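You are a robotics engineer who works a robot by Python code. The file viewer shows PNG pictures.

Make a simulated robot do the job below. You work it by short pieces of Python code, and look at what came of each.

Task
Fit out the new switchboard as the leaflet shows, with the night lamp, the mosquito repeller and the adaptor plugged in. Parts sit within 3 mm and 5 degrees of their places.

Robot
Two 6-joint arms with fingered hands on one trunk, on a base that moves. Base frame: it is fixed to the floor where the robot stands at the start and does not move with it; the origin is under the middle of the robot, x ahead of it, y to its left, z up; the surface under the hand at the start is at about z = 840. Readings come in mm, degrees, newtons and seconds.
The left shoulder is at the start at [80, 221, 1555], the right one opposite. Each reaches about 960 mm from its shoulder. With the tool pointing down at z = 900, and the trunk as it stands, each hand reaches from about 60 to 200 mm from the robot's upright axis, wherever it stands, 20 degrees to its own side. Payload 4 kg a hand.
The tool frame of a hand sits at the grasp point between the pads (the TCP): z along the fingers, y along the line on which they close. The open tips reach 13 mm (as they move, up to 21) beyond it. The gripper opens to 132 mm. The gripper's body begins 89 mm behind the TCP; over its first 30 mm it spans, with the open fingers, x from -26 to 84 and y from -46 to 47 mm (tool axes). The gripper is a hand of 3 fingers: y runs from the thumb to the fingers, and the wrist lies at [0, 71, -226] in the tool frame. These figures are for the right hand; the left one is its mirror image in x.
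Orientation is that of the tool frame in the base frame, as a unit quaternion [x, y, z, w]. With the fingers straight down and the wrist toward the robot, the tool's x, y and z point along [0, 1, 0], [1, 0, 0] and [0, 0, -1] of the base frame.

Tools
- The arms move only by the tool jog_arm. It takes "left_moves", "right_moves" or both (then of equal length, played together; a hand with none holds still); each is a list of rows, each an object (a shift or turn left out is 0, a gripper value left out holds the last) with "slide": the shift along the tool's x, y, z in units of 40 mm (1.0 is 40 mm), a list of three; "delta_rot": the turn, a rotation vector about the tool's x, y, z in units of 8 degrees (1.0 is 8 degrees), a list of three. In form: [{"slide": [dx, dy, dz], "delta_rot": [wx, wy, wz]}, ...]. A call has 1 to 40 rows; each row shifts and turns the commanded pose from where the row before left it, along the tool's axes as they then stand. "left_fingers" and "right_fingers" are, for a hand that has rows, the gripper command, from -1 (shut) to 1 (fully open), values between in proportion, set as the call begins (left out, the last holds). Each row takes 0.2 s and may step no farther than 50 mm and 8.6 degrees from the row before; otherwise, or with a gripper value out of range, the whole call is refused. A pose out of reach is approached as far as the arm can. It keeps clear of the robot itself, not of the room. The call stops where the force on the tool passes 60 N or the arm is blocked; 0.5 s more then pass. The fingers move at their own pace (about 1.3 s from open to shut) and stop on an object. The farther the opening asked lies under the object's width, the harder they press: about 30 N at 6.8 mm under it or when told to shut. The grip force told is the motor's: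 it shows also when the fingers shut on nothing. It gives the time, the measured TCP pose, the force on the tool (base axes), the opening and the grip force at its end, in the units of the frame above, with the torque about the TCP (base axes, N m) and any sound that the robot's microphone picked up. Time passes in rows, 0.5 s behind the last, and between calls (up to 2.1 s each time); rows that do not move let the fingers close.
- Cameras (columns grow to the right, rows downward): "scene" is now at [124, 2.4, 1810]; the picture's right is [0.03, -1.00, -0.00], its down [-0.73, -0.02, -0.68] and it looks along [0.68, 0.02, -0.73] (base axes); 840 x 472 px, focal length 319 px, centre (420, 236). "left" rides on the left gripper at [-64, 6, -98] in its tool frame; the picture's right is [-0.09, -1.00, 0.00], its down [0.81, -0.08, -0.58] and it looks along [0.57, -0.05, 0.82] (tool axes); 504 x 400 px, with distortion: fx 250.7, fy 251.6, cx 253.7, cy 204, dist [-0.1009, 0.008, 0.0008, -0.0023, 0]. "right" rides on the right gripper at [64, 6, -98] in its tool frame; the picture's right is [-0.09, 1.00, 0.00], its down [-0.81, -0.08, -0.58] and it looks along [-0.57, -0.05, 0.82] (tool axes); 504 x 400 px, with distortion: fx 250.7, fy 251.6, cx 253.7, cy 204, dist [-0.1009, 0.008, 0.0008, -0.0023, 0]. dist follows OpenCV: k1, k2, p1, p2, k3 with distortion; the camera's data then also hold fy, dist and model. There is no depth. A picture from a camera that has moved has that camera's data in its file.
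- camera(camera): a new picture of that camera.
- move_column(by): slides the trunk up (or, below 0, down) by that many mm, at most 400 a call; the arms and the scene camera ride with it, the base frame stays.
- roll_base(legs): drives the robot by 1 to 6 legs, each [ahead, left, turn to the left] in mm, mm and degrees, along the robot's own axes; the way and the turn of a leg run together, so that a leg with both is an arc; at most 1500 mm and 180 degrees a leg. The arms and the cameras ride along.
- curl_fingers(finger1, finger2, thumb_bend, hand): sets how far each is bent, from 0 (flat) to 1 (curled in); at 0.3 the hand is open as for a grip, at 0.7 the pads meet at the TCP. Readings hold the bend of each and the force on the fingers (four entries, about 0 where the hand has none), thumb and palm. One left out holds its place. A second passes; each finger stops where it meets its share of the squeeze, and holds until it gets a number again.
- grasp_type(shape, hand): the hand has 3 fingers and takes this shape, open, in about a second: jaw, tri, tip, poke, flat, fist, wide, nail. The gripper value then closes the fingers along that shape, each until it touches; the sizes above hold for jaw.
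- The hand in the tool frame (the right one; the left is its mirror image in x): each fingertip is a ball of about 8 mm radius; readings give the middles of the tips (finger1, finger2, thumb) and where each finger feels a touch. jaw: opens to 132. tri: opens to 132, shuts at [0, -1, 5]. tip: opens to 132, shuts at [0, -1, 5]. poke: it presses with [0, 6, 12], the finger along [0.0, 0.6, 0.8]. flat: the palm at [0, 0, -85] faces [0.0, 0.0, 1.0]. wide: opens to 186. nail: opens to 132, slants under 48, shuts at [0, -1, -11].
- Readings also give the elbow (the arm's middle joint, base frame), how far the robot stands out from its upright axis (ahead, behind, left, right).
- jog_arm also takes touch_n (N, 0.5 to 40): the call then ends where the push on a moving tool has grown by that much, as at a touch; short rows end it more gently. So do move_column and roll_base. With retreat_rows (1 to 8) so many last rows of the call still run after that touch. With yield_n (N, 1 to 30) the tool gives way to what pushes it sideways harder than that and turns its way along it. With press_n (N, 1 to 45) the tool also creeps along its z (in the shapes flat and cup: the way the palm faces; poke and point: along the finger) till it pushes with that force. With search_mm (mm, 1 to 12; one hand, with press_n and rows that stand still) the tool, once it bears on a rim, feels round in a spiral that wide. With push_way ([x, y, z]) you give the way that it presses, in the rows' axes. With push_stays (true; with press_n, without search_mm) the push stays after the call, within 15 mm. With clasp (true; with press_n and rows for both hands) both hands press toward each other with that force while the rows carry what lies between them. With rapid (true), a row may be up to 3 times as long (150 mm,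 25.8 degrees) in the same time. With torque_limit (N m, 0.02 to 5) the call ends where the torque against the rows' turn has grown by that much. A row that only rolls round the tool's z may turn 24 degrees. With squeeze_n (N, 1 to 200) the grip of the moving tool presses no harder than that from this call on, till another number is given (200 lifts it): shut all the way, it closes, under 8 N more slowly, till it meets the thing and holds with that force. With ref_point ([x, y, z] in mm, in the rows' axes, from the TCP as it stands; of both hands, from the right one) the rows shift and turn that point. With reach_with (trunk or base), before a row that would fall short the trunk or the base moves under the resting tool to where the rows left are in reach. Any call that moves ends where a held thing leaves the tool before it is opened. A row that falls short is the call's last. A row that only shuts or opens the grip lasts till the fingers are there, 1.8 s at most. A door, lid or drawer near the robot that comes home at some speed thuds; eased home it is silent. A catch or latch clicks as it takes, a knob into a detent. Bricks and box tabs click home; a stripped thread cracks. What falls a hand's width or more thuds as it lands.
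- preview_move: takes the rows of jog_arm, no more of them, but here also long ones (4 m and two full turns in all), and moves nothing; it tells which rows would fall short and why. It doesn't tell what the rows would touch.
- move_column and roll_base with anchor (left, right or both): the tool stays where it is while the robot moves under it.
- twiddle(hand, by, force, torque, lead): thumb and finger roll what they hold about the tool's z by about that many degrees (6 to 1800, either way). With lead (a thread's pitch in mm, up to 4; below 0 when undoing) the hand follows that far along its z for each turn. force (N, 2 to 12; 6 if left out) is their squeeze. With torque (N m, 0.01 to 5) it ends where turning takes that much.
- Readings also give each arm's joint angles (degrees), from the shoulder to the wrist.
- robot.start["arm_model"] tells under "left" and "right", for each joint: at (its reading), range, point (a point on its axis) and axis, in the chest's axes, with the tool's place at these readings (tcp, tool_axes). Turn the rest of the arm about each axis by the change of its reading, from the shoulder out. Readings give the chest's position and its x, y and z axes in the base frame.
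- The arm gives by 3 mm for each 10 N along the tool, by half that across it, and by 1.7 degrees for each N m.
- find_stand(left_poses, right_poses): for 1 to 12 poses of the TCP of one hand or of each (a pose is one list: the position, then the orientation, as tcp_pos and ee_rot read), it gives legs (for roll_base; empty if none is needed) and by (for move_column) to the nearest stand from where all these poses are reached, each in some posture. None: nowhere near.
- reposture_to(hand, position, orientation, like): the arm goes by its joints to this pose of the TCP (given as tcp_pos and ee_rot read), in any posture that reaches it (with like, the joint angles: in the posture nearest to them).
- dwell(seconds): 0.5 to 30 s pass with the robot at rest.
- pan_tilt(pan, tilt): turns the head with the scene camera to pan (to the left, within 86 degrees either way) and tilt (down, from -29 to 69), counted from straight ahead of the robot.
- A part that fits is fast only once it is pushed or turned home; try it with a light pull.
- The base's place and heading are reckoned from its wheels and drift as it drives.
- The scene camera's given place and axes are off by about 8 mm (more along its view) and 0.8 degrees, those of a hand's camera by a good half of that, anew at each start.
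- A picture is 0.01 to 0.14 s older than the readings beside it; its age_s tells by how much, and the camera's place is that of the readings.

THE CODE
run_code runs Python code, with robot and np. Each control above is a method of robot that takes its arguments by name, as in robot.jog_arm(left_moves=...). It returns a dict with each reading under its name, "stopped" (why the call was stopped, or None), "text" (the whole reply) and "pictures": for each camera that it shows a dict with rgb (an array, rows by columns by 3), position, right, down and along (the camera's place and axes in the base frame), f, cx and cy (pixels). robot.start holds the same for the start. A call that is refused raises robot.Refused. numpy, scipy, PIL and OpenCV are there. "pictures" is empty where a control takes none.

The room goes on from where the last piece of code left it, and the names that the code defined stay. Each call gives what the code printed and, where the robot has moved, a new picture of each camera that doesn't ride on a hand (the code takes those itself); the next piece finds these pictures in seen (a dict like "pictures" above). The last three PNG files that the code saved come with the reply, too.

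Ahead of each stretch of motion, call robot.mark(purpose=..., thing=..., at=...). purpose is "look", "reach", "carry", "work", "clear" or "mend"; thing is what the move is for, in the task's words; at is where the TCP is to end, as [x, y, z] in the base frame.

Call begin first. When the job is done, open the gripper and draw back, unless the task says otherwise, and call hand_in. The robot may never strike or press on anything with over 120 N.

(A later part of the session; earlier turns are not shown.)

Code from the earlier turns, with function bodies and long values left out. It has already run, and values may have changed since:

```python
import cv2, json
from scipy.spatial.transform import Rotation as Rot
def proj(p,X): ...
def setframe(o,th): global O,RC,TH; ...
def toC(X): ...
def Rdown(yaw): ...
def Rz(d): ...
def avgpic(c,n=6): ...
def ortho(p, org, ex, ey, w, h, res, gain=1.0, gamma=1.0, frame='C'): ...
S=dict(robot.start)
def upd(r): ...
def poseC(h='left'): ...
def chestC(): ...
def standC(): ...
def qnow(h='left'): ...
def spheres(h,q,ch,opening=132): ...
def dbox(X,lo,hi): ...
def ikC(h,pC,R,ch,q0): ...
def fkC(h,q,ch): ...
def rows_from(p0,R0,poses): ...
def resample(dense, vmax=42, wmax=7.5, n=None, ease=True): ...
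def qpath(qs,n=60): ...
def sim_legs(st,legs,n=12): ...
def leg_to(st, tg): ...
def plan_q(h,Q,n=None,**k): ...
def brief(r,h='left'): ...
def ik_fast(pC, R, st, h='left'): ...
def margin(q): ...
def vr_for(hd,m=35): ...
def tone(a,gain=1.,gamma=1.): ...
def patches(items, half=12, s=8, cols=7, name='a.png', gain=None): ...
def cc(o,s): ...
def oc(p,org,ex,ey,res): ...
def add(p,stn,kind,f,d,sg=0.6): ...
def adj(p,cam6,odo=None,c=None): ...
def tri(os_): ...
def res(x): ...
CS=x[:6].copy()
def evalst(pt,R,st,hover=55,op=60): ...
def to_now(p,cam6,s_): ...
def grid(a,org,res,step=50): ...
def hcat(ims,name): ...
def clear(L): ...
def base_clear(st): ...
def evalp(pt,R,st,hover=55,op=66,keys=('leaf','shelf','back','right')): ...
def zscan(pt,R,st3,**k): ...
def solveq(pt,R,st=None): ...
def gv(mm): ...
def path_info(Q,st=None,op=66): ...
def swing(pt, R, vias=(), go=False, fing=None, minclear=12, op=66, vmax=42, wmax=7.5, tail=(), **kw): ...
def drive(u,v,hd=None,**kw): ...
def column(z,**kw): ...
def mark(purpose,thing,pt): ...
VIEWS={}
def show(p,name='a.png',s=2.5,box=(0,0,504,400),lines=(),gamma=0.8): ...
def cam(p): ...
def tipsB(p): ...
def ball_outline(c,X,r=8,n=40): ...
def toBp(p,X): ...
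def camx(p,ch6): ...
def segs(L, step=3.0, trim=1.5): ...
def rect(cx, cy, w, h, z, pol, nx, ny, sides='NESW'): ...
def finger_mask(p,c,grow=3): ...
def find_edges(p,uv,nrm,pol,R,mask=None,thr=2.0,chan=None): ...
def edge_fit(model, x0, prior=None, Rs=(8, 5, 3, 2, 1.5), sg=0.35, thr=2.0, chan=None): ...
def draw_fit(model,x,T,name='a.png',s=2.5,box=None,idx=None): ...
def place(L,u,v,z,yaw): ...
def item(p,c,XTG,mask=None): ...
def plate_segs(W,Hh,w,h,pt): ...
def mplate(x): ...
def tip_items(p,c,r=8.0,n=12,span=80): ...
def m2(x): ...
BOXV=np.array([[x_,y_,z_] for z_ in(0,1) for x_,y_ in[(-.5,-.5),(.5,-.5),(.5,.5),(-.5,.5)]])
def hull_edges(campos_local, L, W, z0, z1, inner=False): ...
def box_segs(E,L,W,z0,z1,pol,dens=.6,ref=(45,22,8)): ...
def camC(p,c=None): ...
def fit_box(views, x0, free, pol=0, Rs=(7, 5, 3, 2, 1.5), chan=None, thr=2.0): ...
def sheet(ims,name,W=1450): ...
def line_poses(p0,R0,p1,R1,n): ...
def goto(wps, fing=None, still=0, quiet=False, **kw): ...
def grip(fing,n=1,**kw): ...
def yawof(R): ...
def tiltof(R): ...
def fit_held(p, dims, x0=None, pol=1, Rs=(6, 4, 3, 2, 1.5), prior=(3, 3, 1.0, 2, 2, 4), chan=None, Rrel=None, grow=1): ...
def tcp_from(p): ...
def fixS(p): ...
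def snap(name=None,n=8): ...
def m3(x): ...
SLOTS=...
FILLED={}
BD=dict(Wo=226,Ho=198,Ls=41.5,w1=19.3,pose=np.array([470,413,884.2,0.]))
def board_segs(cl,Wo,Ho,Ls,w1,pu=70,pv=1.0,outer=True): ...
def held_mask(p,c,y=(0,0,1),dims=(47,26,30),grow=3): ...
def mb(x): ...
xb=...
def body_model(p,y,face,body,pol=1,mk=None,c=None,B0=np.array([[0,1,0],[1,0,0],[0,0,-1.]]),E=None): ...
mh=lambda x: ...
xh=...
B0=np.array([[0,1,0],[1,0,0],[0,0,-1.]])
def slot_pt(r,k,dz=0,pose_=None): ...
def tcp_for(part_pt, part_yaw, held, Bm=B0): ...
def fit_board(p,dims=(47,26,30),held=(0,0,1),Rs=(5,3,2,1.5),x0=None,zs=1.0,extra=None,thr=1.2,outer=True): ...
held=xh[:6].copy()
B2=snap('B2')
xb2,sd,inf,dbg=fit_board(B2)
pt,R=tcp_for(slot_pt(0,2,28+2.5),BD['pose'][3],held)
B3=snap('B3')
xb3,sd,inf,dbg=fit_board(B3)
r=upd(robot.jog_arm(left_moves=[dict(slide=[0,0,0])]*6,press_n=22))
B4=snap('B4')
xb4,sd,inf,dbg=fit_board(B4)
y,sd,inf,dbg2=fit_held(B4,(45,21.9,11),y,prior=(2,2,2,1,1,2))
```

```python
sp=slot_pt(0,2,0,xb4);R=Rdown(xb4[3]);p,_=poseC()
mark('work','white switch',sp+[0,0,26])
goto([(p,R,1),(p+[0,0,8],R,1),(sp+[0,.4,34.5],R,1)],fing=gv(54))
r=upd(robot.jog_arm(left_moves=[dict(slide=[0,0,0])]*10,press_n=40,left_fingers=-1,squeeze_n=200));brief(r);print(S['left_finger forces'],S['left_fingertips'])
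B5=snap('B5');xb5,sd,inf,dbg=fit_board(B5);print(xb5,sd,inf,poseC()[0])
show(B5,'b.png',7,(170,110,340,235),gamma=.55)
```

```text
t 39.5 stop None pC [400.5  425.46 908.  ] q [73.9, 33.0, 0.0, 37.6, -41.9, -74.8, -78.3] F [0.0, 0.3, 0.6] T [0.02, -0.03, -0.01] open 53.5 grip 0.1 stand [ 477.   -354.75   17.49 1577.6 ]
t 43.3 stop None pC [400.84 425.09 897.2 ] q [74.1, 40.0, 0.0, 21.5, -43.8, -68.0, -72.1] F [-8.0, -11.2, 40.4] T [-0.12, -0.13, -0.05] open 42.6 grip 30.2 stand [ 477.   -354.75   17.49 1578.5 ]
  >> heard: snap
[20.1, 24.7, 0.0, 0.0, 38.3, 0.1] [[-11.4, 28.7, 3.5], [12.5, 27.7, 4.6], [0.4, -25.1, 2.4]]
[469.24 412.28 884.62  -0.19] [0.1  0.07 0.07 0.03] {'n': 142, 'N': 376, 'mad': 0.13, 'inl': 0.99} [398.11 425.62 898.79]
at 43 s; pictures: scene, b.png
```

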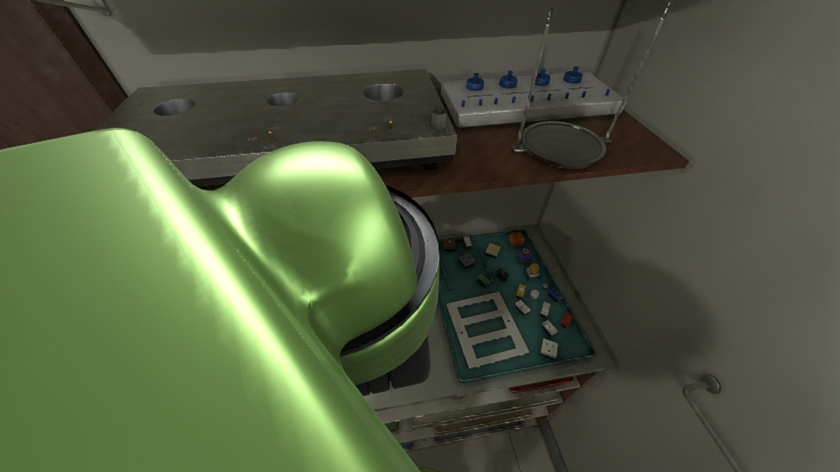

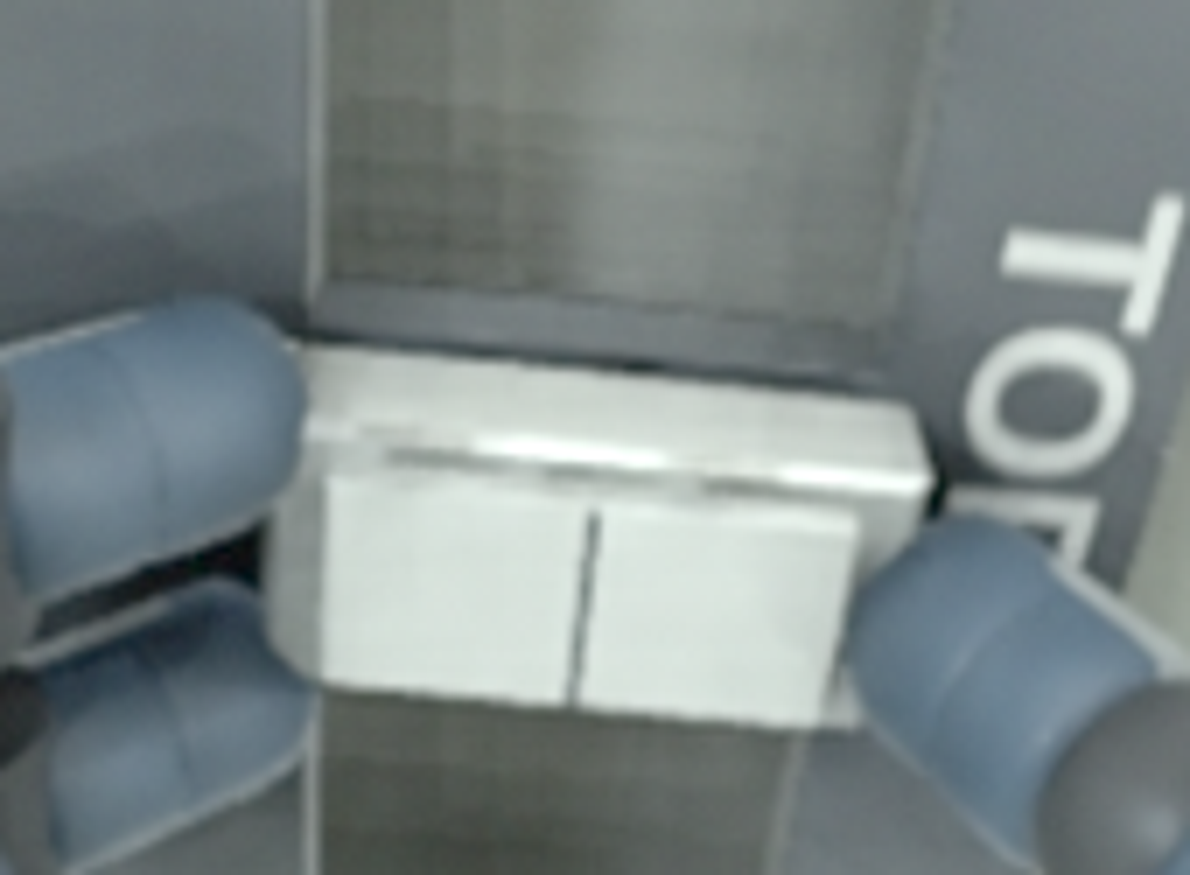

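```python
print('fk at press',fkC('left',qnow(),chestC())[0],'at B2',fkC('left',B2['S']['left_joint angles'],chestC())[0],toC(B2['S']['left_tcp_pos']),'at B4',fkC('left',B4['S']['left_joint angles'],chestC())[0])
print(clear(spheres('left',qnow(),chestC(),45)))
r=upd(robot.dwell(seconds=0.5));brief(r);print(fkC('left',qnow(),chestC())[0])
print(robot.preview_move(left_moves=[dict(slide=[0,0,0])])['text'])
R=Rot.from_quat(S['left_ee_rot']).as_matrix();print(np.array(S['left_fingertips'])@R.T+S['left_tcp_pos'])
sp=slot_pt(0,2,11,xb5)
xx,sd,inf,dbg=fit_box([B5],(*sp,xb5[3],45,21.9,11),[0,1,2,3],1,Rs=(3,2,1.5));print(xx[:3]-sp,xx[3],sd,inf)
draw_fit(*dbg,'a.png',s=6)
```

```text
fk at press [397.01 422.71 898.75] at B2 [400.09 413.92 922.04] [401.46 422.57 915.91] at B4 [398.66 418.69 903.03]
{'leaf': (61, 2), 'shelf': (24, 1), 'counter': (40, 6), 'back': (111, 3), 'right': (616, 1)}
t 43.8 stop None pC [400.84 425.09 897.1 ] q [74.1, 40.1, 0.0, 21.5, -43.8, -67.9, -72.2] F [-8.3, -11.4, 40.9] T [-0.18, -0.14, -0.01] open 42.6 grip 30.1 stand [ 477.   -354.75   17.49 1578.4 ]
[397.11 424.16 899.49]
every row is in reach
left fingertips at the last pose, as now bent (base frame): [[923.0, 22.0, 879.0], [938.0, 40.0, 879.0], [890.0, 68.0, 881.0]]
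[[923.73  23.38 893.72]
 [939.3   41.55 892.58]
 [892.41  68.69 894.61]]
[-0.67  1.25 -1.62] -0.807486954924486 [0.09 0.13 0.22 0.15] {'n': 59, 'N': 92, 'mad': 0.1, 'inl': 1.0}
at 44 s; pictures: scene, a.png
```

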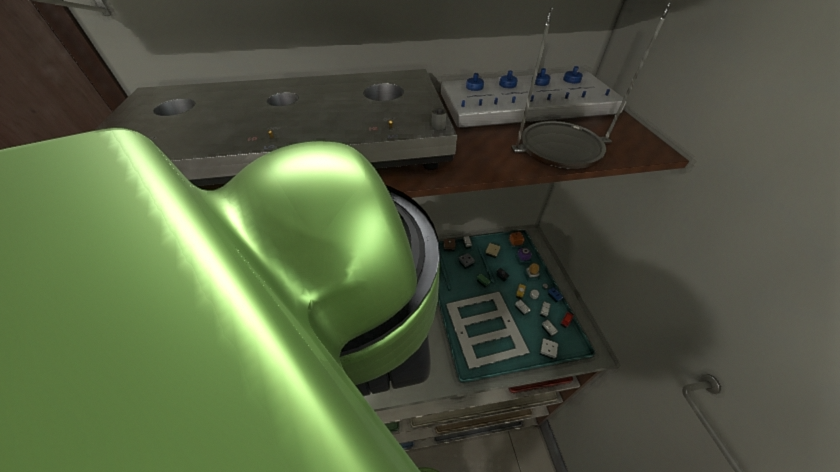

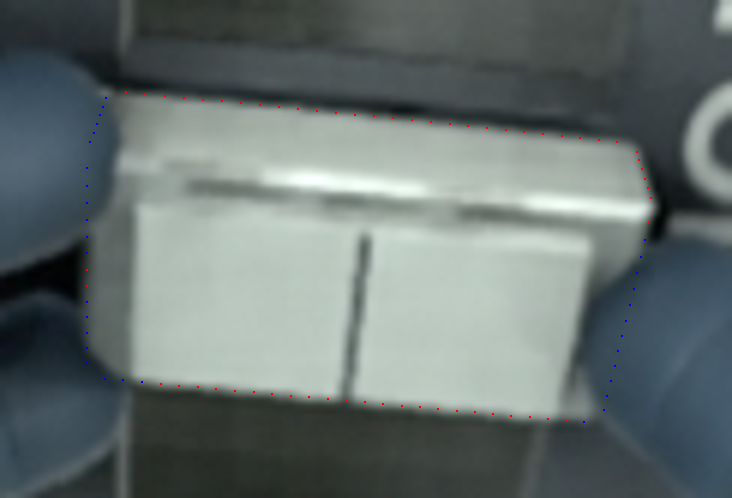

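```python
import re
def cmd_offset():
    # commanded minus measured position (counter axes), from the preview's fingertips
    t=robot.preview_move(left_moves=[dict(slide=[0,0,0])])['text']
    a=np.array(json.loads(re.search(r'left fingertips at the last pose[^\[]*(\[\[.*\]\])',t).group(1)))
    R=Rot.from_quat(S['left_ee_rot']).as_matrix();m=np.array(S['left_fingertips'])@R.T+S['left_tcp_pos']
    return (a-m).mean(0)@RC
def goto(wps,fing=None,still=0,quiet=False,loaded=False,pre=0,**kw):
    p0,R0=poseC()
    if loaded:
        d=cmd_offset();p0=p0+d
        if not quiet: print('cmd offset',d)
    ps=[];p,R=p0,R0
    for p1,R1,n in wps:
        R1=R if R1 is None else R1
        ps+=line_poses(p,R,p1,R1,n);p,R=np.array(p1,float),R1
    z=[dict(slide=[0,0,0])];rows=z*pre+rows_from(p0,R0,ps)+z*still
    if fing is not None: kw['left_fingers']=fing
    r=upd(robot.jog_arm(left_moves=rows,**kw))
    if not quiet: brief(r)
    return r
sp=slot_pt(0,2,0,xb5)
mark('work','white switch',sp+[0,0,13.5])
goto([(sp+[0,0,15],None,2),(sp+[0,0,13.6],None,1)],fing=gv(53),loaded=True)
B6=snap('B6');print(poseC()[0],yawof(poseC()[1]),tiltof(poseC()[1]))
grip(gv(34),1,squeeze_n=15)
r=upd(robot.jog_arm(left_moves=[dict(slide=[0,0,-2.2/40])]+[dict(slide=[0,0,0])]*3));brief(r)
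```

```text
cmd offset [ -0.27  -1.89 -13.97]
t 44.9 stop None pC [398.76 426.31 897.9 ] q [74.1, 35.2, 0.0, 31.8, -42.5, -72.0, -75.9] F [0.4, 0.8, 2.4] T [-0.01, -0.08, 0.06] open 50.6 grip 0.1 stand [ 476.94 -354.53   17.49 1578.1 ]
[398.57 426.79 898.6 ] 359.9971707531006 [ 0.   -0.25]
t 45.9 stop None pC [400.39 426.46 898.  ] q [74.1, 35.3, 0.0, 31.7, -42.5, -71.9, -75.9] F [0.3, 0.2, 3.6] T [-0.12, -0.15, 0.06] open 41.2 grip 15.4 stand [ 477.07 -354.82   17.49 1579.1 ]
  tips [[-12.4, 29.4, 4.5], [12.1, 28.9, 5.2], [0.5, -27.7, 3.6]] ff [7.8, 5.4, 0.0, 0.0, 10.2, 0.1]
t 46.8 stop None pC [399.96 426.19 898.2 ] q [74.0, 34.7, 0.0, 33.0, -42.4, -72.5, -76.3] F [1.6, 0.5, -2.5] T [0.04, -0.02, 0.03] open 40.1 grip 15.7 stand [ 477.   -354.75   17.49 1577.9 ]
at 47 s; pictures: scene
```

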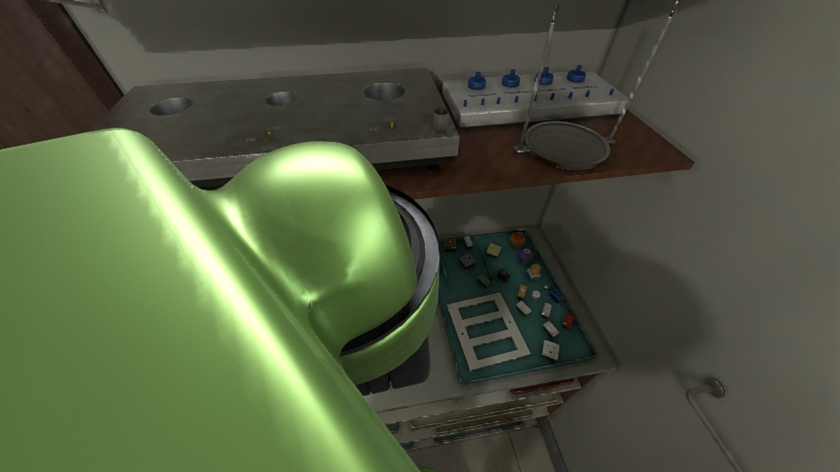

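```python
mark('clear','white switch',sp+[0,0,65])
p,R=poseC()
goto([(p+[0,0,0],None,1),(p+[0,0,18],None,1),(p+[0,0,52],None,1)],fing=gv(68),loaded=True)
B7=snap('B7');FILLED[(0,2)]=14
xb7,sd,inf,dbg=fit_board(B7,dims=None);print(xb7,sd,inf)
xb6,sd,inf,_=fit_board(B6,dims=None);print(xb6,sd,inf)
for p_,xb_ in((B7,xb7),(B6,xb6)):
    sp=slot_pt(0,2,0,xb_);c=cam(p_);mk=finger_mask(p_,c,1);E=hull_edges(camC(p_)-sp,45,22,0,11)
    md=lambda x:[item(p_,c,place(box_segs(E,x[2],x[3],0,x[4],1,dens=.8),sp[0]+x[0],sp[1]+x[1],sp[2],xb_[3]+x[5]),mk)]
    x_,sd,inf,T=edge_fit(md,[0,0,44.5,22,11,0],lambda x:np.r_[(x[2]-x[3]-22.5)/.1,x[1]/.3],Rs=(3,2,1.5));print(x_,sd,inf)
A4=avgpic('scene',10);org=(690,580,873)
grid(ortho(adj(A4,CS),org,(1,0,0),(0,-1,0),450,560,0.5,1.5),org,.5).save('a.png')
show(B7,'b.png',2.2)
```

```text
cmd offset [-0.37 -2.05  2.57]
t 48.0 stop None pC [400.64 425.6  952.2 ] q [73.9, 29.2, 0.0, 51.5, -40.5, -82.3, -85.1] F [-0.4, 0.5, -0.7] T [-0.01, -0.03, -0.03] open 66.3 grip 0.0 stand [ 477.   -354.75   17.49 1578.1 ]
[470.8  413.25 884.39  -0.36] [0.12 0.12 0.1  0.03] {'n': 218, 'N': 366, 'mad': 0.13, 'inl': 1.0}
[470.03 412.51 884.22  -0.34] [0.1  0.07 0.07 0.03] {'n': 133, 'N': 366, 'mad': 0.11, 'inl': 0.98}
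[-0.58  0.46 45.03 22.37  9.32 -0.96] [0.05 0.11 0.14 0.18 0.42 0.15] {'n': 118, 'N': 118, 'mad': 0.14, 'inl': 0.98}
[-0.22  0.61 44.98 22.45  9.55 -0.56] [0.03 0.08 0.1  0.14 0.21 0.11] {'n': 117, 'N': 118, 'mad': 0.08, 'inl': 1.0}
at 48 s; pictures: scene, a.png, b.png
```

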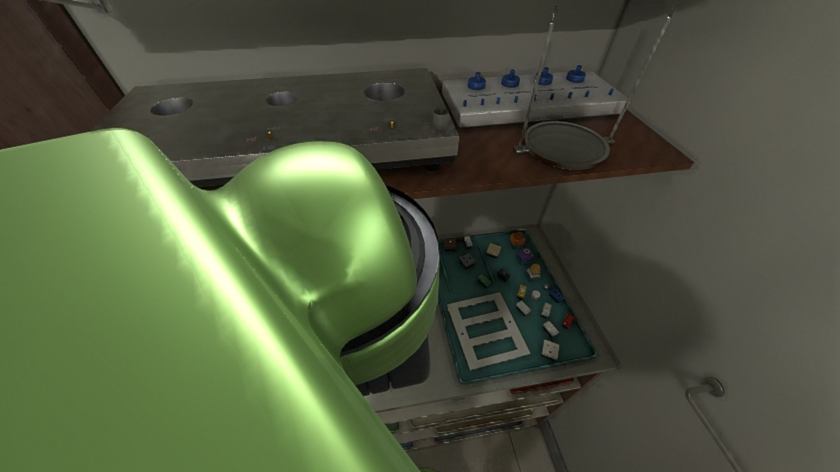

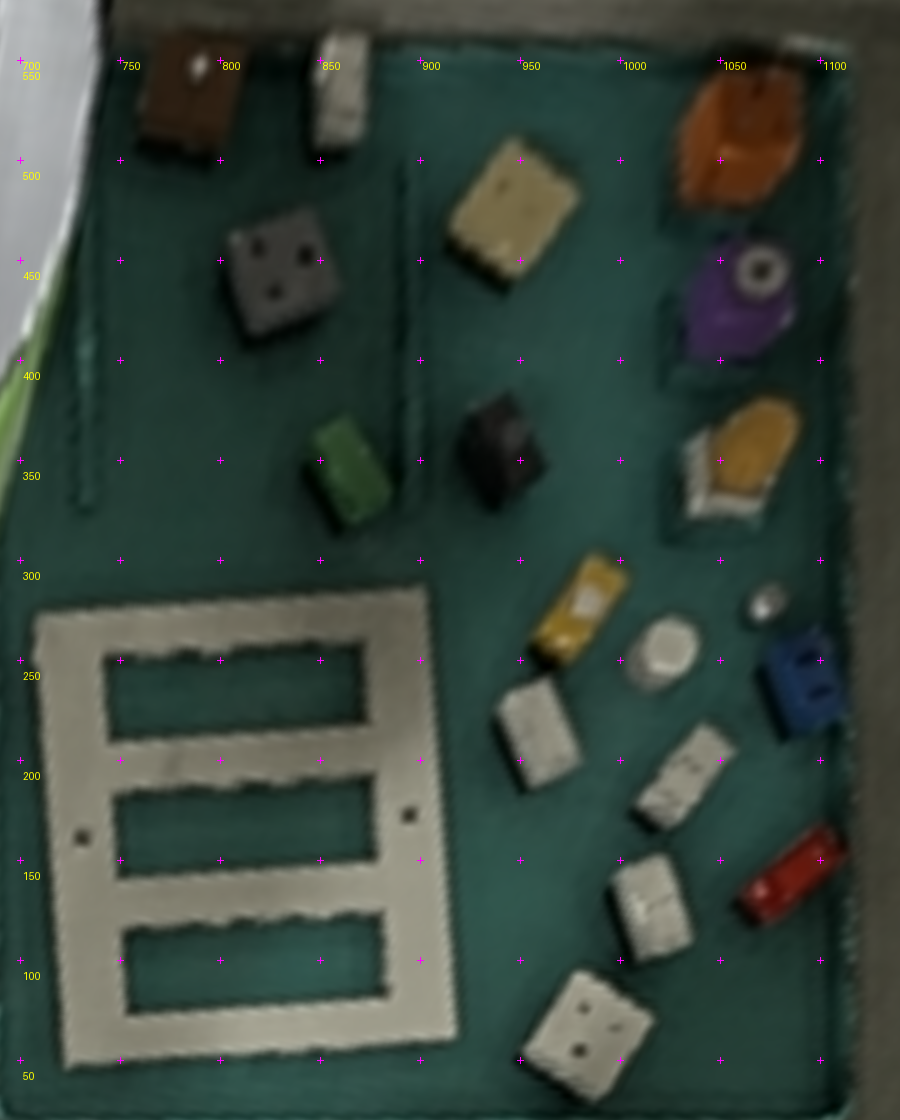

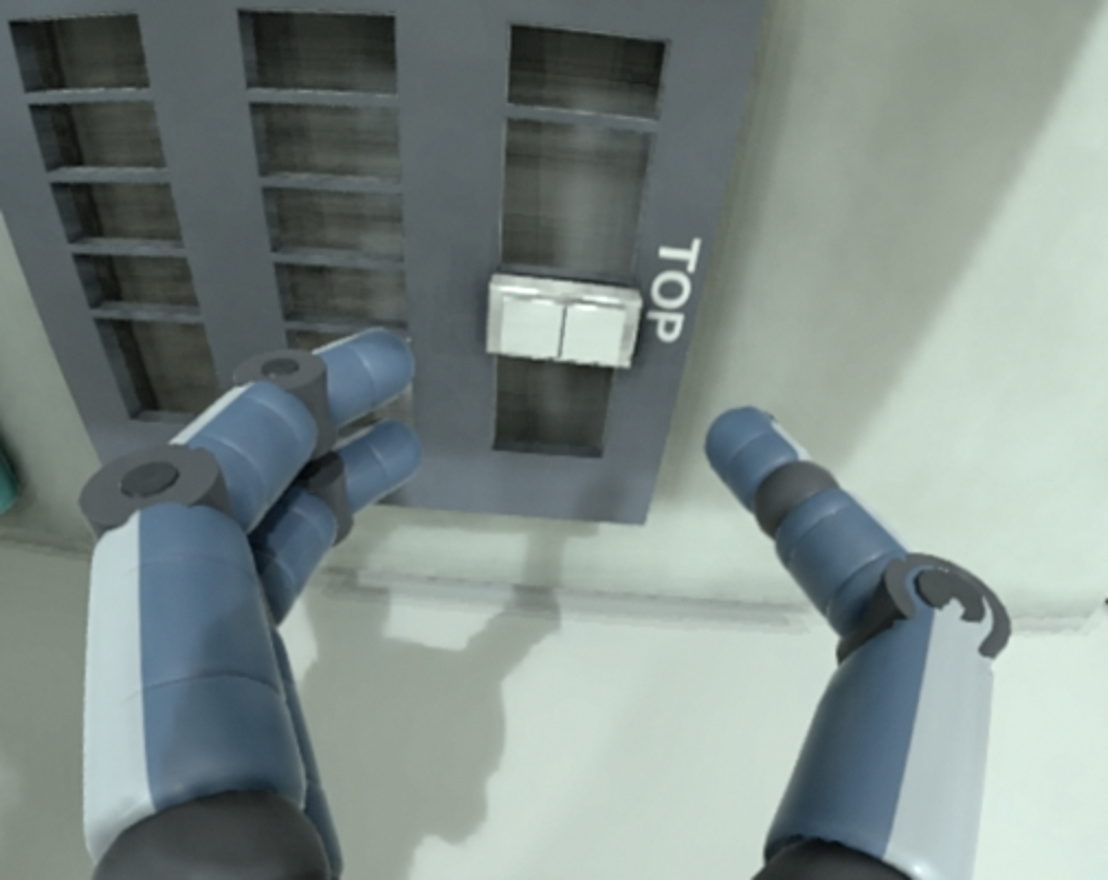

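```python
BD['pose']=np.array([470.0,412.5,884.3,-.3])
def evalslot(pt,R,st,hover=50):
    q=ik_fast(np.array(pt)-[0,0,14],R,st)
    if q is None or q[3]<22: return None
    return evalp(pt,R,st,hover=hover,op=56)
def best_z(fn,pt,R,st3,zs=range(1585,1250,-15),**k):
    ok=[(fn(pt,R,(*st3,z),**k),z) for z in zs];ok=[(o[0],z,o[1]) for o,z in ok if o]
    return ok
for st3 in [(477,-355,17.5),(477,-400,17.5),(560,-345,17.5),(560,-385,17.5),(640,-345,17.5),(640,-375,17.5)]:
    print(st3)
    for nm,pt,yaw in [('wsock',(985,62,874),55),('wsock',(985,62,874),235),('gsock',(835,445,874),200),('sw2',(963,215,874),292.5),('sw4',(1018,126,874),290)]:
        ok=best_z(evalp,pt,Rdown(yaw),st3)
        if ok: print('  ',nm,yaw,ok[0][1],'..',ok[-1][1],ok[0][0],ok[0][2])
    for k in (0,1,3):
        for yaw in(0,180):
            ok=best_z(evalslot,slot_pt(0,k,12),Rdown(yaw),st3)
            if ok: print('   slot',k,yaw,max(ok))
```

```text
(477, -355, 17.5)
   wsock 235 1585 .. 1255 (133, 'right') [-2, 20, 0, 51, -36, -44, -120]
   gsock 200 1465 .. 1255 (29, 'leaf') [45, 45, 0, 30, 35, -49, 120]
   sw2 292.5 1525 .. 1285 (120, 'right') [11, 39, 0, 29, -43, -70, -80]
   sw4 290 1510 .. 1315 (68, 'right') [1, 42, 0, 28, -42, -76, -75]
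   slot 0 0 ((6, 'leaf'), 1585, [74, 18, 0, 57, -41, -78, -82])
   slot 0 180 ((13, 'leaf'), 1585, [90, 24, 0, 49, 38, -88, 66])
   slot 1 0 ((21, 'leaf'), 1585, [74, 26, 0, 46, -42, -75, -79])
   slot 1 180 ((21, 'leaf'), 1570, [89, 30, 0, 41, 38, -86, 65])
   slot 3 0 ((31, 'leaf'), 1525, [74, 38, 0, 36, -41, -77, -80])
   slot 3 180 ((21, 'leaf'), 1495, [87, 41, 0, 35, 38, -89, 70])
(477, -400, 17.5)
   wsock 235 1585 .. 1255 (133, 'right') [3, 23, 0, 46, -34, -40, -125]
   gsock 200 1390 .. 1255 (21, 'leaf') [47, 52, 0, 29, 33, -55, 123]
   sw2 292.5 1495 .. 1255 (120, 'right') [15, 43, 0, 28, -43, -69, -85]
   sw4 290 1480 .. 1270 (68, 'right') [5, 43, 0, 32, -41, -77, -81]
   slot 0 0 ((18, 'leaf'), 1585, [74, 29, 0, 41, -42, -74, -78])
   slot 0 180 ((21, 'leaf'), 1570, [89, 34, 0, 35, 38, -84, 64])
   slot 1 0 ((23, 'leaf'), 1555, [74, 35, 0, 36, -42, -75, -78])
   slot 1 180 ((13, 'leaf'), 1525, [88, 38, 0, 36, 38, -87, 68])
   slot 3 0 ((2, 'leaf'), 1450, [74, 45, 0, 36, -40, -82, -85])
   slot 3 180 ((-3, 'leaf'), 1420, [86, 49, 0, 33, 39, -93, 74])
(560, -345, 17.5)
   wsock 235 1585 .. 1255 (133, 'right') [0, 5, 0, 72, -32, -48, -127]
   gsock 200 1525 .. 1255 (61, 'leaf') [52, 38, 0, 32, 40, -49, 109]
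   sw2 292.5 1585 .. 1315 (120, 'right') [14, 25, 0, 44, -43, -68, -83]
   sw4 290 1585 .. 1360 (68, 'right') [2, 27, 0, 41, -42, -73, -75]
   slot 0 0 ((6, 'leaf'), 1585, [84, 18, 0, 57, -41, -72, -90])
   slot 0 180 ((24, 'leaf'), 1585, [99, 30, 0, 39, 35, -90, 56])
   slot 1 0 ((20, 'leaf'), 1585, [83, 26, 0, 46, -42, -69, -86])
   slot 1 180 ((23, 'leaf'), 1555, [98, 34, 0, 37, 36, -91, 59])
   slot 3 0 ((29, 'leaf'), 1525, [82, 37, 0, 37, -42, -72, -87])
   slot 3 180 ((12, 'leaf'), 1465, [95, 44, 0, 35, 37, -96, 66])
(560, -385, 17.5)
   wsock 235 1585 .. 1255 (133, 'right') [5, 7, 0, 69, -29, -45, -132]
   gsock 200 1465 .. 1255 (51, 'leaf') [53, 43, 0, 34, 37, -55, 113]
   sw2 292.5 1585 .. 1285 (120, 'right') [18, 31, 0, 33, -45, -62, -82]
   sw4 290 1585 .. 1330 (68, 'right') [7, 31, 0, 32, -44, -68, -75]
   slot 0 0 ((16, 'leaf'), 1585, [83, 27, 0, 43, -43, -68, -85])
   slot 0 180 ((13, 'leaf'), 1540, [98, 34, 0, 40, 36, -93, 61])
   slot 1 0 ((18, 'leaf'), 1555, [83, 33, 0, 40, -42, -70, -86])
   slot 1 180 ((13, 'leaf'), 1510, [96, 40, 0, 34, 36, -92, 62])
   slot 3 0 ((9, 'leaf'), 1465, [82, 44, 0, 35, -41, -76, -90])
   slot 3 180 ((-14, 'leaf'), 1390, [94, 51, 0, 34, 37, -100, 71])
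(640, -345, 17.5)
   wsock 235 1585 .. 1255 (133, 'right') [4, -7, 0, 85, -29, -47, -132]
   gsock 200 1555 .. 1255 (64, 'back') [60, 35, 0, 32, 44, -51, 99]
   sw2 292.5 1585 .. 1330 (120, 'right') [20, 11, 0, 64, -42, -69, -92]
   sw4 290 1585 .. 1375 (68, 'right') [6, 11, 0, 64, -41, -76, -83]
   slot 0 0 ((13, 'leaf'), 1585, [93, 23, 0, 50, -42, -64, -95])
   slot 1 0 ((33, 'leaf'), 1585, [92, 32, 0, 36, -44, -61, -89])
   slot 3 0 ((17, 'leaf'), 1495, [90, 40, 0, 37, -41, -69, -95])
(640, -375, 17.5)
   wsock 235 1585 .. 1255 (132, 'right') [9, -5, 0, 83, -26, -45, -138]
   gsock 200 1510 .. 1255 (64, 'back') [60, 38, 0, 35, 41, -56, 104]
   sw2 292.5 1585 .. 1300 (120, 'right') [23, 15, 0, 59, -42, -66, -93]
   sw4 290 1585 .. 1360 (68, 'right') [10, 13, 0, 61, -42, -74, -85]
   slot 0 0 ((23, 'leaf'), 1585, [92, 31, 0, 38, -44, -61, -90])
   slot 1 0 ((13, 'leaf'), 1540, [91, 34, 0, 40, -42, -66, -94])
   slot 3 0 ((4, 'leaf'), 1450, [89, 45, 0, 35, -40, -72, -97])
at 48 s; pictures: none, as the robot has not moved
```

```python
def qat(pt,yaw,st=None): return solveq(np.array(pt,float),Rdown(yaw),st)
swing((985,62,925),Rdown(235))
via=qat((790,340,965),280);print(via)
swing((985,62,925),Rdown(235),vias=[via])
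st=standC()
for z in (1585,1578,1570,1560):
    print(z,evalslot(slot_pt(0,1,12),Rdown(180),(*st[:3],z)),ik_fast(slot_pt(0,1,-2),Rdown(180),(*st[:3],z)))
```

```text
({'leaf': (41, 2), 'shelf': (89, 1), 'counter': (68, 6), 'back': (109, 3), 'right': (144, 6)}, 928, 33, [[398, 424, 951], [529, 424, 944], [653, 393, 938], [766, 335, 934], [861, 256, 930], [934, 158, 928]])
19 every row is in reach
[  33.56   19.84    0.     68.6   -32.71  -63.67 -122.75]
({'leaf': (52, 2), 'shelf': (89, 1), 'counter': (71, 6), 'back': (109, 3), 'right': (145, 6)}, 928, 33, [[398, 424, 951], [493, 435, 964], [601, 424, 974], [714, 384, 975], [821, 309, 961], [918, 195, 945]])
21 every row is in reach
1585 None None
1578 ((28, 'leaf'), [89, 31, 0, 38, 38, -84, 64]) [ 89.28  34.1    0.    30.18  38.66 -80.49  60.98]
1570 ((21, 'leaf'), [89, 30, 0, 41, 38, -86, 65]) [ 89.28  32.34   0.    34.9   38.39 -82.8   62.84]
1560 ((13, 'leaf'), [89, 29, 0, 45, 38, -88, 67]) [ 89.29  30.7    0.    39.64  38.19 -85.25  64.77]
at 48 s; pictures: scene
```

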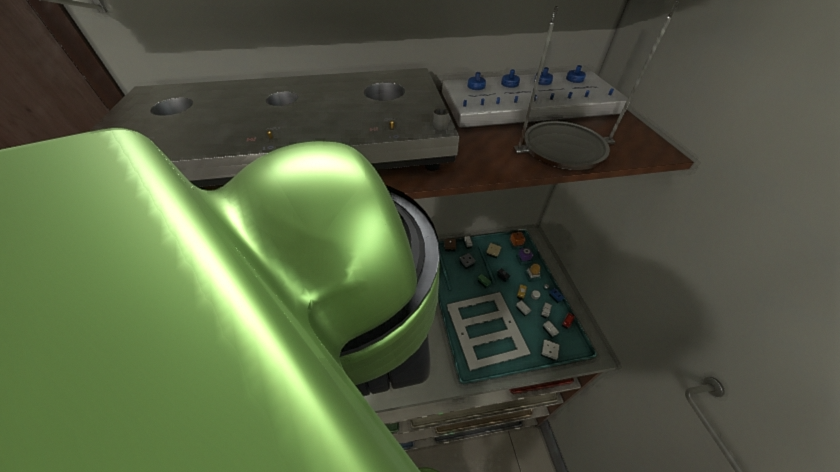

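```python
D2=(45,44.6,11)
def look_part(x0,dims,pol=1,nm=None,Rs=(12,8,5,3,2,1.5),chan=None,freez=False,views=(),thr=2.,box=None):
    p=snap(nm);x=np.r_[x0,dims]
    xx,sd,inf,dbg=fit_box([p]+list(views),x,[0,1,2,3] if freez else [0,1,3],pol,Rs=Rs,chan=chan,thr=thr)
    print('part',xx[:4],sd,inf);uv=proj(cam(p),toBp(p,xx[:3]))[0]
    bx=box or (int(uv[0]-100),max(0,int(uv[1]-70)),int(uv[0]+100),int(uv[1]+70))
    draw_fit(*dbg,'a.png',s=3.5,box=bx,idx=[0]);return xx,p
mark('reach','white socket',(985,62,874))
swing((985,62,925),Rdown(235),go=True)
xx,p=look_part((985,62,873.3,55),D2,nm='H2',freez=True);show(p,'b.png',2)
```

```text
({'leaf': (41, 2), 'shelf': (89, 1), 'counter': (68, 6), 'back': (109, 3), 'right': (144, 6)}, 928, 33, [[398, 424, 951], [529, 424, 944], [653, 393, 938], [766, 335, 934], [861, 256, 930], [934, 158, 928]])
t 52.7 stop None pC [985.96  61.11 925.7 ] q [-2.1, 16.6, 0.0, 66.7, -30.5, -54.8, -128.2] F [-0.5, 0.2, 0.1] T [0.03, -0.01, -0.01] open 67.1 grip 0.1 stand [ 477.   -354.75   17.49 1578.3 ]
part [989.84  63.65 873.97  56.33] [0.07 0.04 0.16 0.11] {'n': 118, 'N': 118, 'mad': 0.08, 'inl': 1.0}
at 53 s; pictures: scene, a.png, b.png
```

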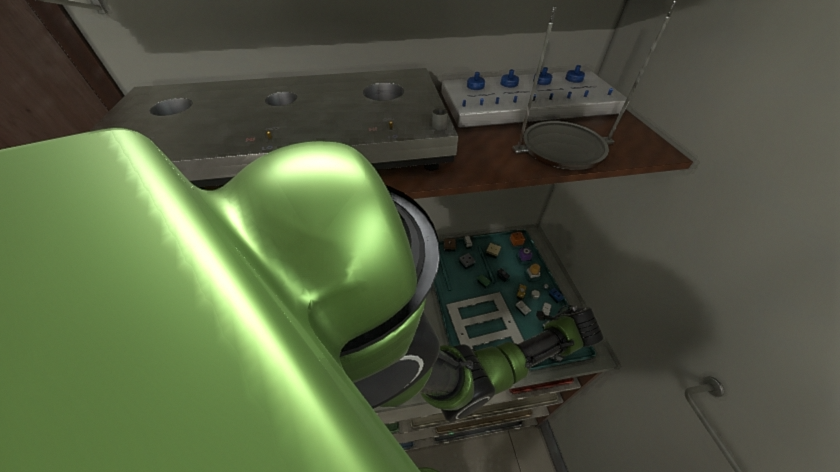

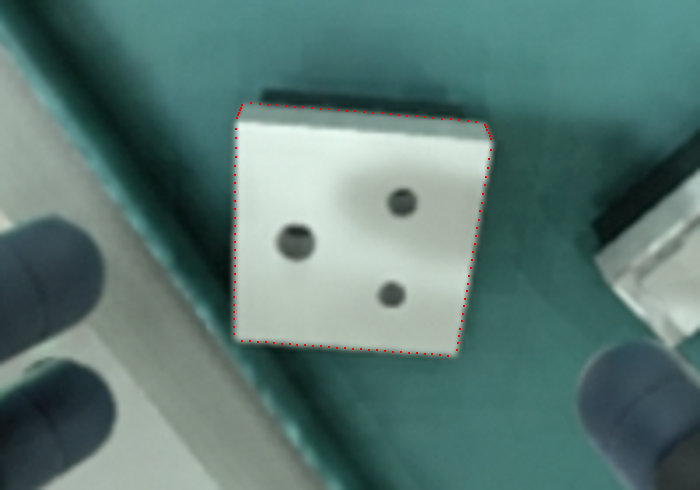

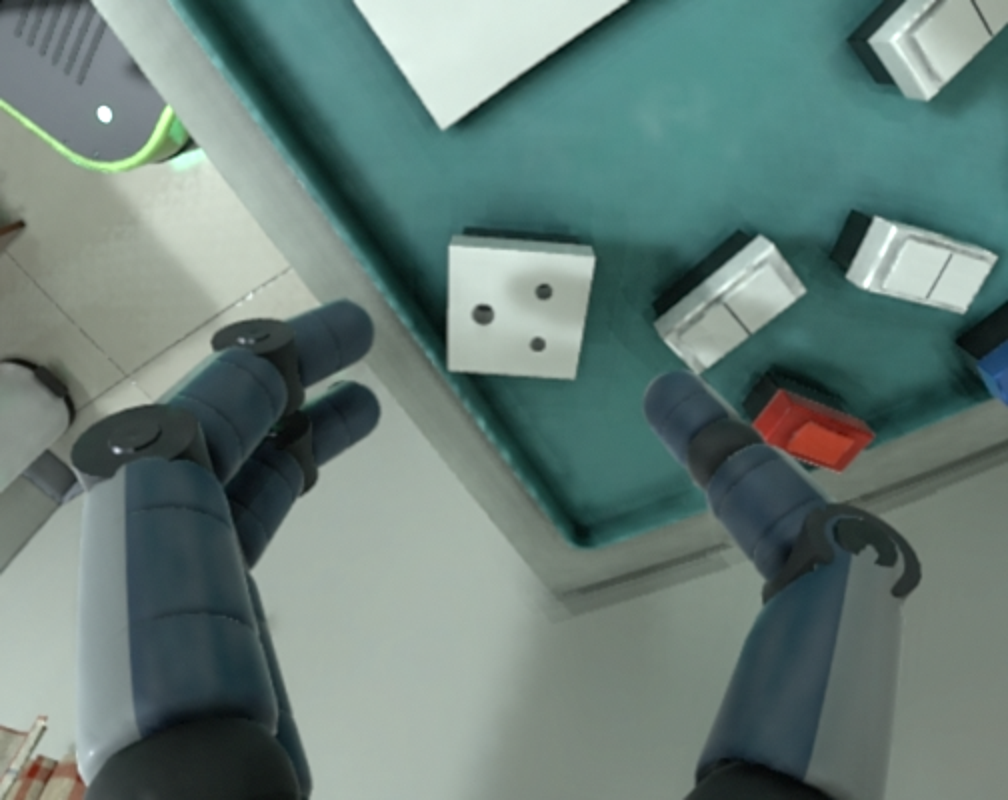

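```python
D1=(45,22,11)
PARTS=dict(sw2=(964,215,112.5),sw3=(1036,192,52),sw4=(1018,126,113),sw5=(862,533,88),wsock=tuple(xx[[0,1,3]]),gsock=(835,446,20),beige=(950,474,55),brown=(788,533,82),
 green=(869,347.5,120),black=(944,356,122),yellow=(984,275,55),blue=(1096,240,115),red=(1090,143,42))
PD={k:(D2 if k in('wsock','gsock','beige','brown') else D1) for k in PARTS}
ims=[]
for k,views in dict(sw4=['H2','H1'],sw3=['H2','L4','H1'],red=['H2'],blue=['L4','H1'],yellow=['L4','H1'],black=['L4','H1','G1'],gsock=['H1','G1','L4'],beige=['L4'],sw5=['H1','L4'],brown=['L4','H1']).items():
    u,v,a=PARTS[k]
    x_,sd,inf,dbg=fit_box([VIEWS[n] for n in views],(u,v,873.3,a,*PD[k]),[0,1,3],1 if k[0]=='s' else 0,Rs=(6,4,3,2,1.5))
    print(k,x_[[0,1,3]],inf);PARTS[k]=tuple(x_[[0,1,3]]);ims+=draw_fit(*dbg,None,s=2.5,idx=[0])
sheet(ims,'a.png')
def finger_pts(op):
    o=op/2+8.3;L=[]
    for x_,sg,z in[(-12,1,5.2),(12,1,5.2),(0,-1,3.7)]:
        for t in(0,.33,.66,1): L.append((x_,sg*(o+t*(19-.21*o)),z-17*t,8+1.5*t))
    return np.array(L)
def finger_gap(pt,R,op,skip):
    F=finger_pts(op);X=F[:,:3]@R.T+pt;out=[]
    for k,(u,v,a) in PARTS.items():
        if k==skip: continue
        L,W,_=PD[k];Y=(X-[u,v,0])@Rz(a)
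        out.append((round(float((dbox(Y,[-L/2,-W/2,845],[L/2,W/2,875.5])-F[:,3]).min()),1),k))
    return sorted(out)[:2]
g=np.array([xx[0],xx[1],874.6])
for op in(67,60,56,53): print(op,finger_gap(g,Rdown(xx[3]+180),op,'wsock'))
```

```text
sw4 [1023.75  127.81  107.55] {'n': 91, 'N': 184, 'mad': 0.16, 'inl': 1.0}
sw3 [1039.71  193.36   51.63] {'n': 175, 'N': 276, 'mad': 0.81, 'inl': 0.49}
red [1094.75  144.68   40.66] {'n': 51, 'N': 92, 'mad': 0.13, 'inl': 1.0}
blue [1099.53  242.41  109.24] {'n': 167, 'N': 184, 'mad': 0.29, 'inl': 0.66}
yellow [984.21 277.9   56.08] {'n': 151, 'N': 184, 'mad': 0.65, 'inl': 0.61}
black [948.58 359.35 115.3 ] {'n': 178, 'N': 276, 'mad': 0.46, 'inl': 0.75}
gsock [836.   448.21  20.53] {'n': 260, 'N': 354, 'mad': 0.41, 'inl': 0.81}
beige [952.43 480.85  53.39] {'n': 118, 'N': 118, 'mad': 0.07, 'inl': 1.0}
sw5 [867.72 541.46  88.41] {'n': 155, 'N': 184, 'mad': 0.54, 'inl': 0.63}
brown [790.78 541.67  77.62] {'n': 144, 'N': 236, 'mad': 0.16, 'inl': 0.83}
67 [(-2.9, 'sw4'), (52.4, 'red')]
60 [(-0.6, 'sw4'), (54.8, 'red')]
56 [(0.4, 'sw4'), (56.3, 'red')]
53 [(1.2, 'sw4'), (57.3, 'red')]
at 53 s; pictures: a.png
```

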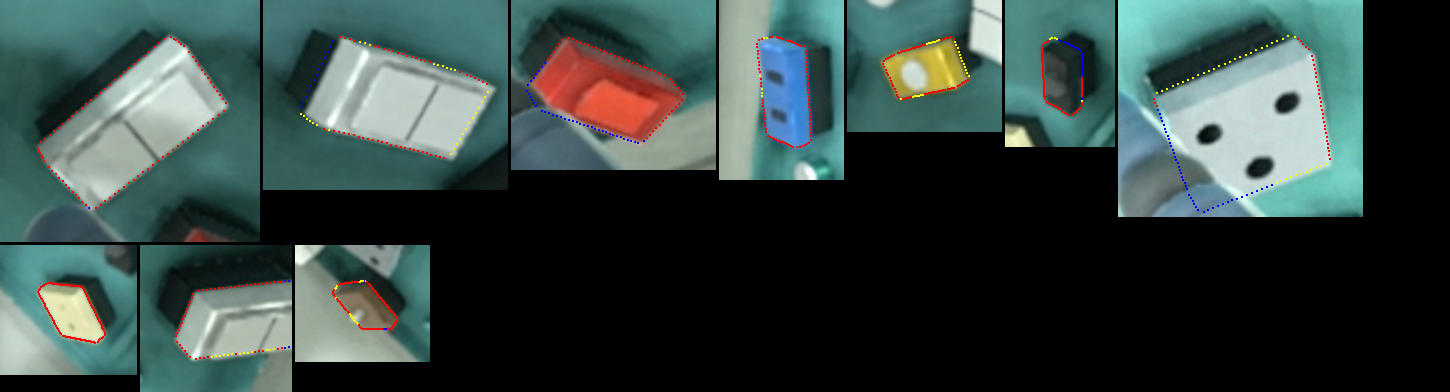

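```python
Rg=Rdown(xx[3]+180)
for dx in(-5,0,5): print(dx,finger_gap(g+Rg@[dx,1.2,0],Rg,54,'wsock'))
def take(name,g,Rg,op,dims,lift=70,sq=20,pol=1,chan=None,nm=None,shut=34):
    mark('reach',name,g)
    goto([(g+[0,0,24],Rg,1),(g+[0,0,12],Rg,1),(g+[0,0,4],Rg,1),(g,Rg,1)],fing=gv(op))
    p1=snap(n=3);print('at',poseC()[0]-g)
    grip(gv(shut),1,squeeze_n=sq)
    assert S['left_opening']>shut+2,'nothing held'
    return p1
def lift_check(name,dest,dims,lift=70,pol=1,chan=None,nm=None,x0=None,body=None):
    p,R=poseC();mark('carry',name,dest)
    goto([(p+[0,0,10],R,1),(p+[0,0,lift*.55],R,1),(p+[0,0,lift],R,1)])
    p2=snap(nm);y,sd,inf,dbg=fit_held(p2,dims,x0,pol=pol,chan=chan,prior=(3,3,.7,.5,.5,3));print('held',y,sd,inf)
    draw_fit(*dbg,'a.png',s=3.5,box=(160,115,350,250));return y,p2
take('white socket',g+Rg@[0,1.2,0],Rg,54,D2)
held,G4=lift_check('white socket',slot_pt(0,1,12),D2,nm='G4');del PARTS['wsock']
via=qat((770,330,985),330)
swing(slot_pt(0,1,62),Rdown(180))
```

```text
-5 [(4.1, 'sw4'), (60.1, 'red')]
0 [(1.7, 'sw4'), (58.0, 'red')]
5 [(1.4, 'sw4'), (56.3, 'red')]
t 54.0 stop None pC [987.73  60.97 875.8 ] q [-2.2, 19.9, 0.0, 53.0, -35.3, -46.1, -120.1] F [0.4, 0.3, 0.0] T [-0.01, -0.01, 0.0] open 52.0 grip 0.0 stand [ 477.   -354.75   17.49 1578.3 ]
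at [-1.95 -0.63  1.53]
t 55.2 stop None pC [987.44  60.84 875.7 ] q [-2.2, 19.9, 0.0, 53.1, -35.3, -46.1, -120.1] F [-0.3, -0.3, 0.7] T [0.01, 0.01, 0.01] open 39.4 grip 20.4 stand [ 477.   -354.75   17.49 1578.3 ]
  tips [[-12.4, 28.1, 5.7], [12.4, 28.0, 4.6], [0.4, -28.0, 4.2]] ff [9.9, 9.4, 0.1, 0.0, 19.5, 0.0]
t 56.4 stop None pC [984.08  59.91 945.7 ] q [-2.2, 15.5, 0.0, 71.6, -29.4, -58.1, -129.6] F [0.2, -0.8, 0.2] T [0.01, 0.03, -0.02] open 39.4 grip 20.4 stand [ 477.   -354.75   17.49 1578.3 ]
held [ 0.61 -0.69  1.22  0.69 -0.45  0.16] [0.06 0.04 0.13 0.3  0.24 0.12] {'n': 102, 'N': 158, 'mad': 0.1, 'inl': 1.0}
({'leaf': (38, 2), 'shelf': (110, 1), 'counter': (75, 6), 'back': (80, 6), 'right': (139, 6)}, 943, 17, [[982, 59, 948], [974, 142, 949], [934, 267, 965], [825, 394, 971], [662, 463, 960], [501, 451, 945]])
Traceback (most recent call last):
  File "code45", line 19, in <module>
    swing(slot_pt(0,1,62),Rdown(180))
    ~~~~~^^^^^^^^^^^^^^^^^^^^^^^^^^^^
  File "code21", line 25, in swing
    print(len(rows),robot.preview_move(left_moves=rows)['text'].split('\n')[0]);return
                    ~~~~~~~~~~~~~~~~~~^^^^^^^^^^^^^^^^^
Refused: the rows must be a list of 1 to 40 entries
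at 56 s; pictures: scene, a.png
```

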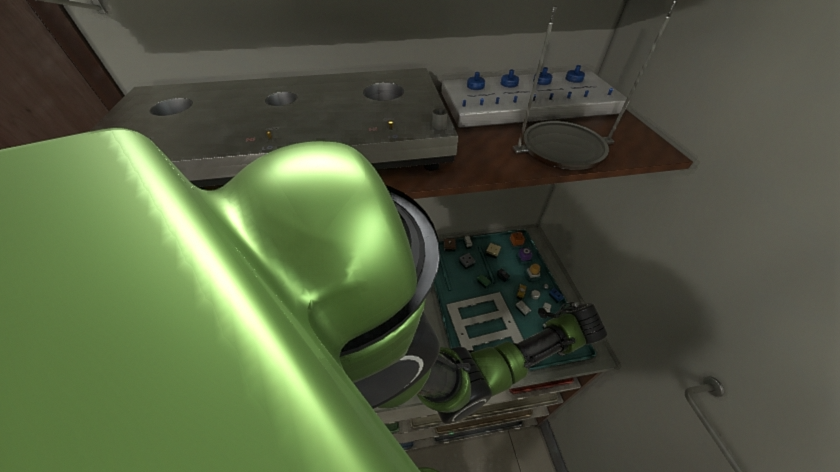

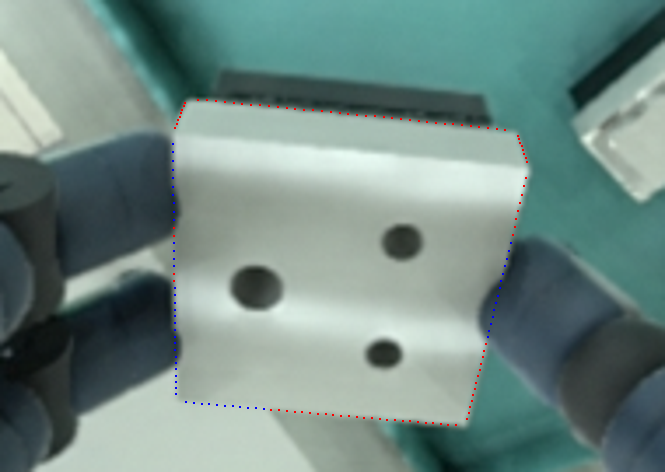

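```python
def swing(pt,R,vias=(),go=False,fing=None,minclear=12,op=66,vmax=44,wmax=8.0,tail=(),head=(),loaded=False,**kw):
    qt=solveq(pt,R);p0,R0=poseC()
    if loaded: p0=p0+cmd_offset()
    ps,Rs_=(head[-1] if len(head) else (p0,R0));q0=solveq(ps,Rs_) if len(head) else qnow()
    Q=qpath([q0]+list(vias)+[qt]);info=path_info(Q,op=op);print(info[:3])
    ch=chestC();f=[fkC('left',q,ch) for q in Q]
    dp0=ps-f[0][0];dR0=Rot.from_matrix(Rs_@f[0][1].T).as_rotvec()
    dp1=np.array(pt)-f[-1][0];dR1=Rot.from_matrix(R@f[-1][1].T).as_rotvec()
    f=[(p+dp0*(1-t)+dp1*t,Rot.from_rotvec(dR0*(1-t)+dR1*t).as_matrix()@Rr) for (p,Rr),t in zip(f,np.linspace(0,1,len(f)))]
    dense=([(p0,R0)]+list(head[:-1]) if len(head) else [])+f+list(tail)
    rows=rows_from(p0,R0,resample(dense,vmax,wmax))
    if len(rows)>40: rows=rows_from(p0,R0,resample(dense,48,8.5))
    if not go:
        print(len(rows),info[3],robot.preview_move(left_moves=rows[:40])['text'].split('\n')[0]);return
    assert min(v[0] for k,v in info[0].items() if k!='counter')>=minclear,'too close'
    if fing is not None: kw['left_fingers']=fing
    n=len(rows);cuts=[rows] if n<=40 else [rows[:n//2],rows[n//2:]]
    for part in cuts:
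        r=upd(robot.jog_arm(left_moves=part,**kw))
        if r['stopped'] or 'out of reach' in r['text']: brief(r);raise RuntimeError('swing ended early')
    brief(r);return r
def Bm_for(flip): return B0 if not flip else B0@Rz(180)
hv=slot_pt(0,1,28+17)
pt,R=tcp_for(hv,BD['pose'][3]+180,held)
swing(pt+[0,0,22],R,go=True,tail=[(pt,R)],op=45)
B8=snap('B8');xb,sd,inf,dbg=fit_board(B8,dims=(47,47,30),held=held);print(xb,sd,inf)
y,sd,inf,dbg2=fit_held(B8,D2,held,prior=(2,2,.3,.3,.3,2));print(y,sd,inf)
draw_fit(*dbg,'a.png',s=2.5,box=(0,0,504,330))
```

```text
({'leaf': (40, 2), 'shelf': (109, 1), 'counter': (82, 6), 'back': (87, 6), 'right': (141, 6)}, 946, 18)
t 65.2 stop None pC [402.94 393.38 932.5 ] q [88.7, 27.8, 0.0, 50.9, 37.4, -91.3, 70.7] F [-0.2, 0.1, -0.1] T [0.03, -0.03, -0.02] open 39.8 grip 19.7 stand [ 477.   -354.75   17.49 1577.6 ]
[472.16 412.63 885.12  -0.28] [0.12 0.13 0.11 0.04] {'n': 173, 'N': 366, 'mad': 0.11, 'inl': 0.98}
[ 0.64 -0.54  1.35  0.85 -0.64  0.2 ] [0.05 0.03 0.1  0.19 0.18 0.1 ] {'n': 117, 'N': 158, 'mad': 0.09, 'inl': 1.0}
at 65 s; pictures: scene, a.png
```

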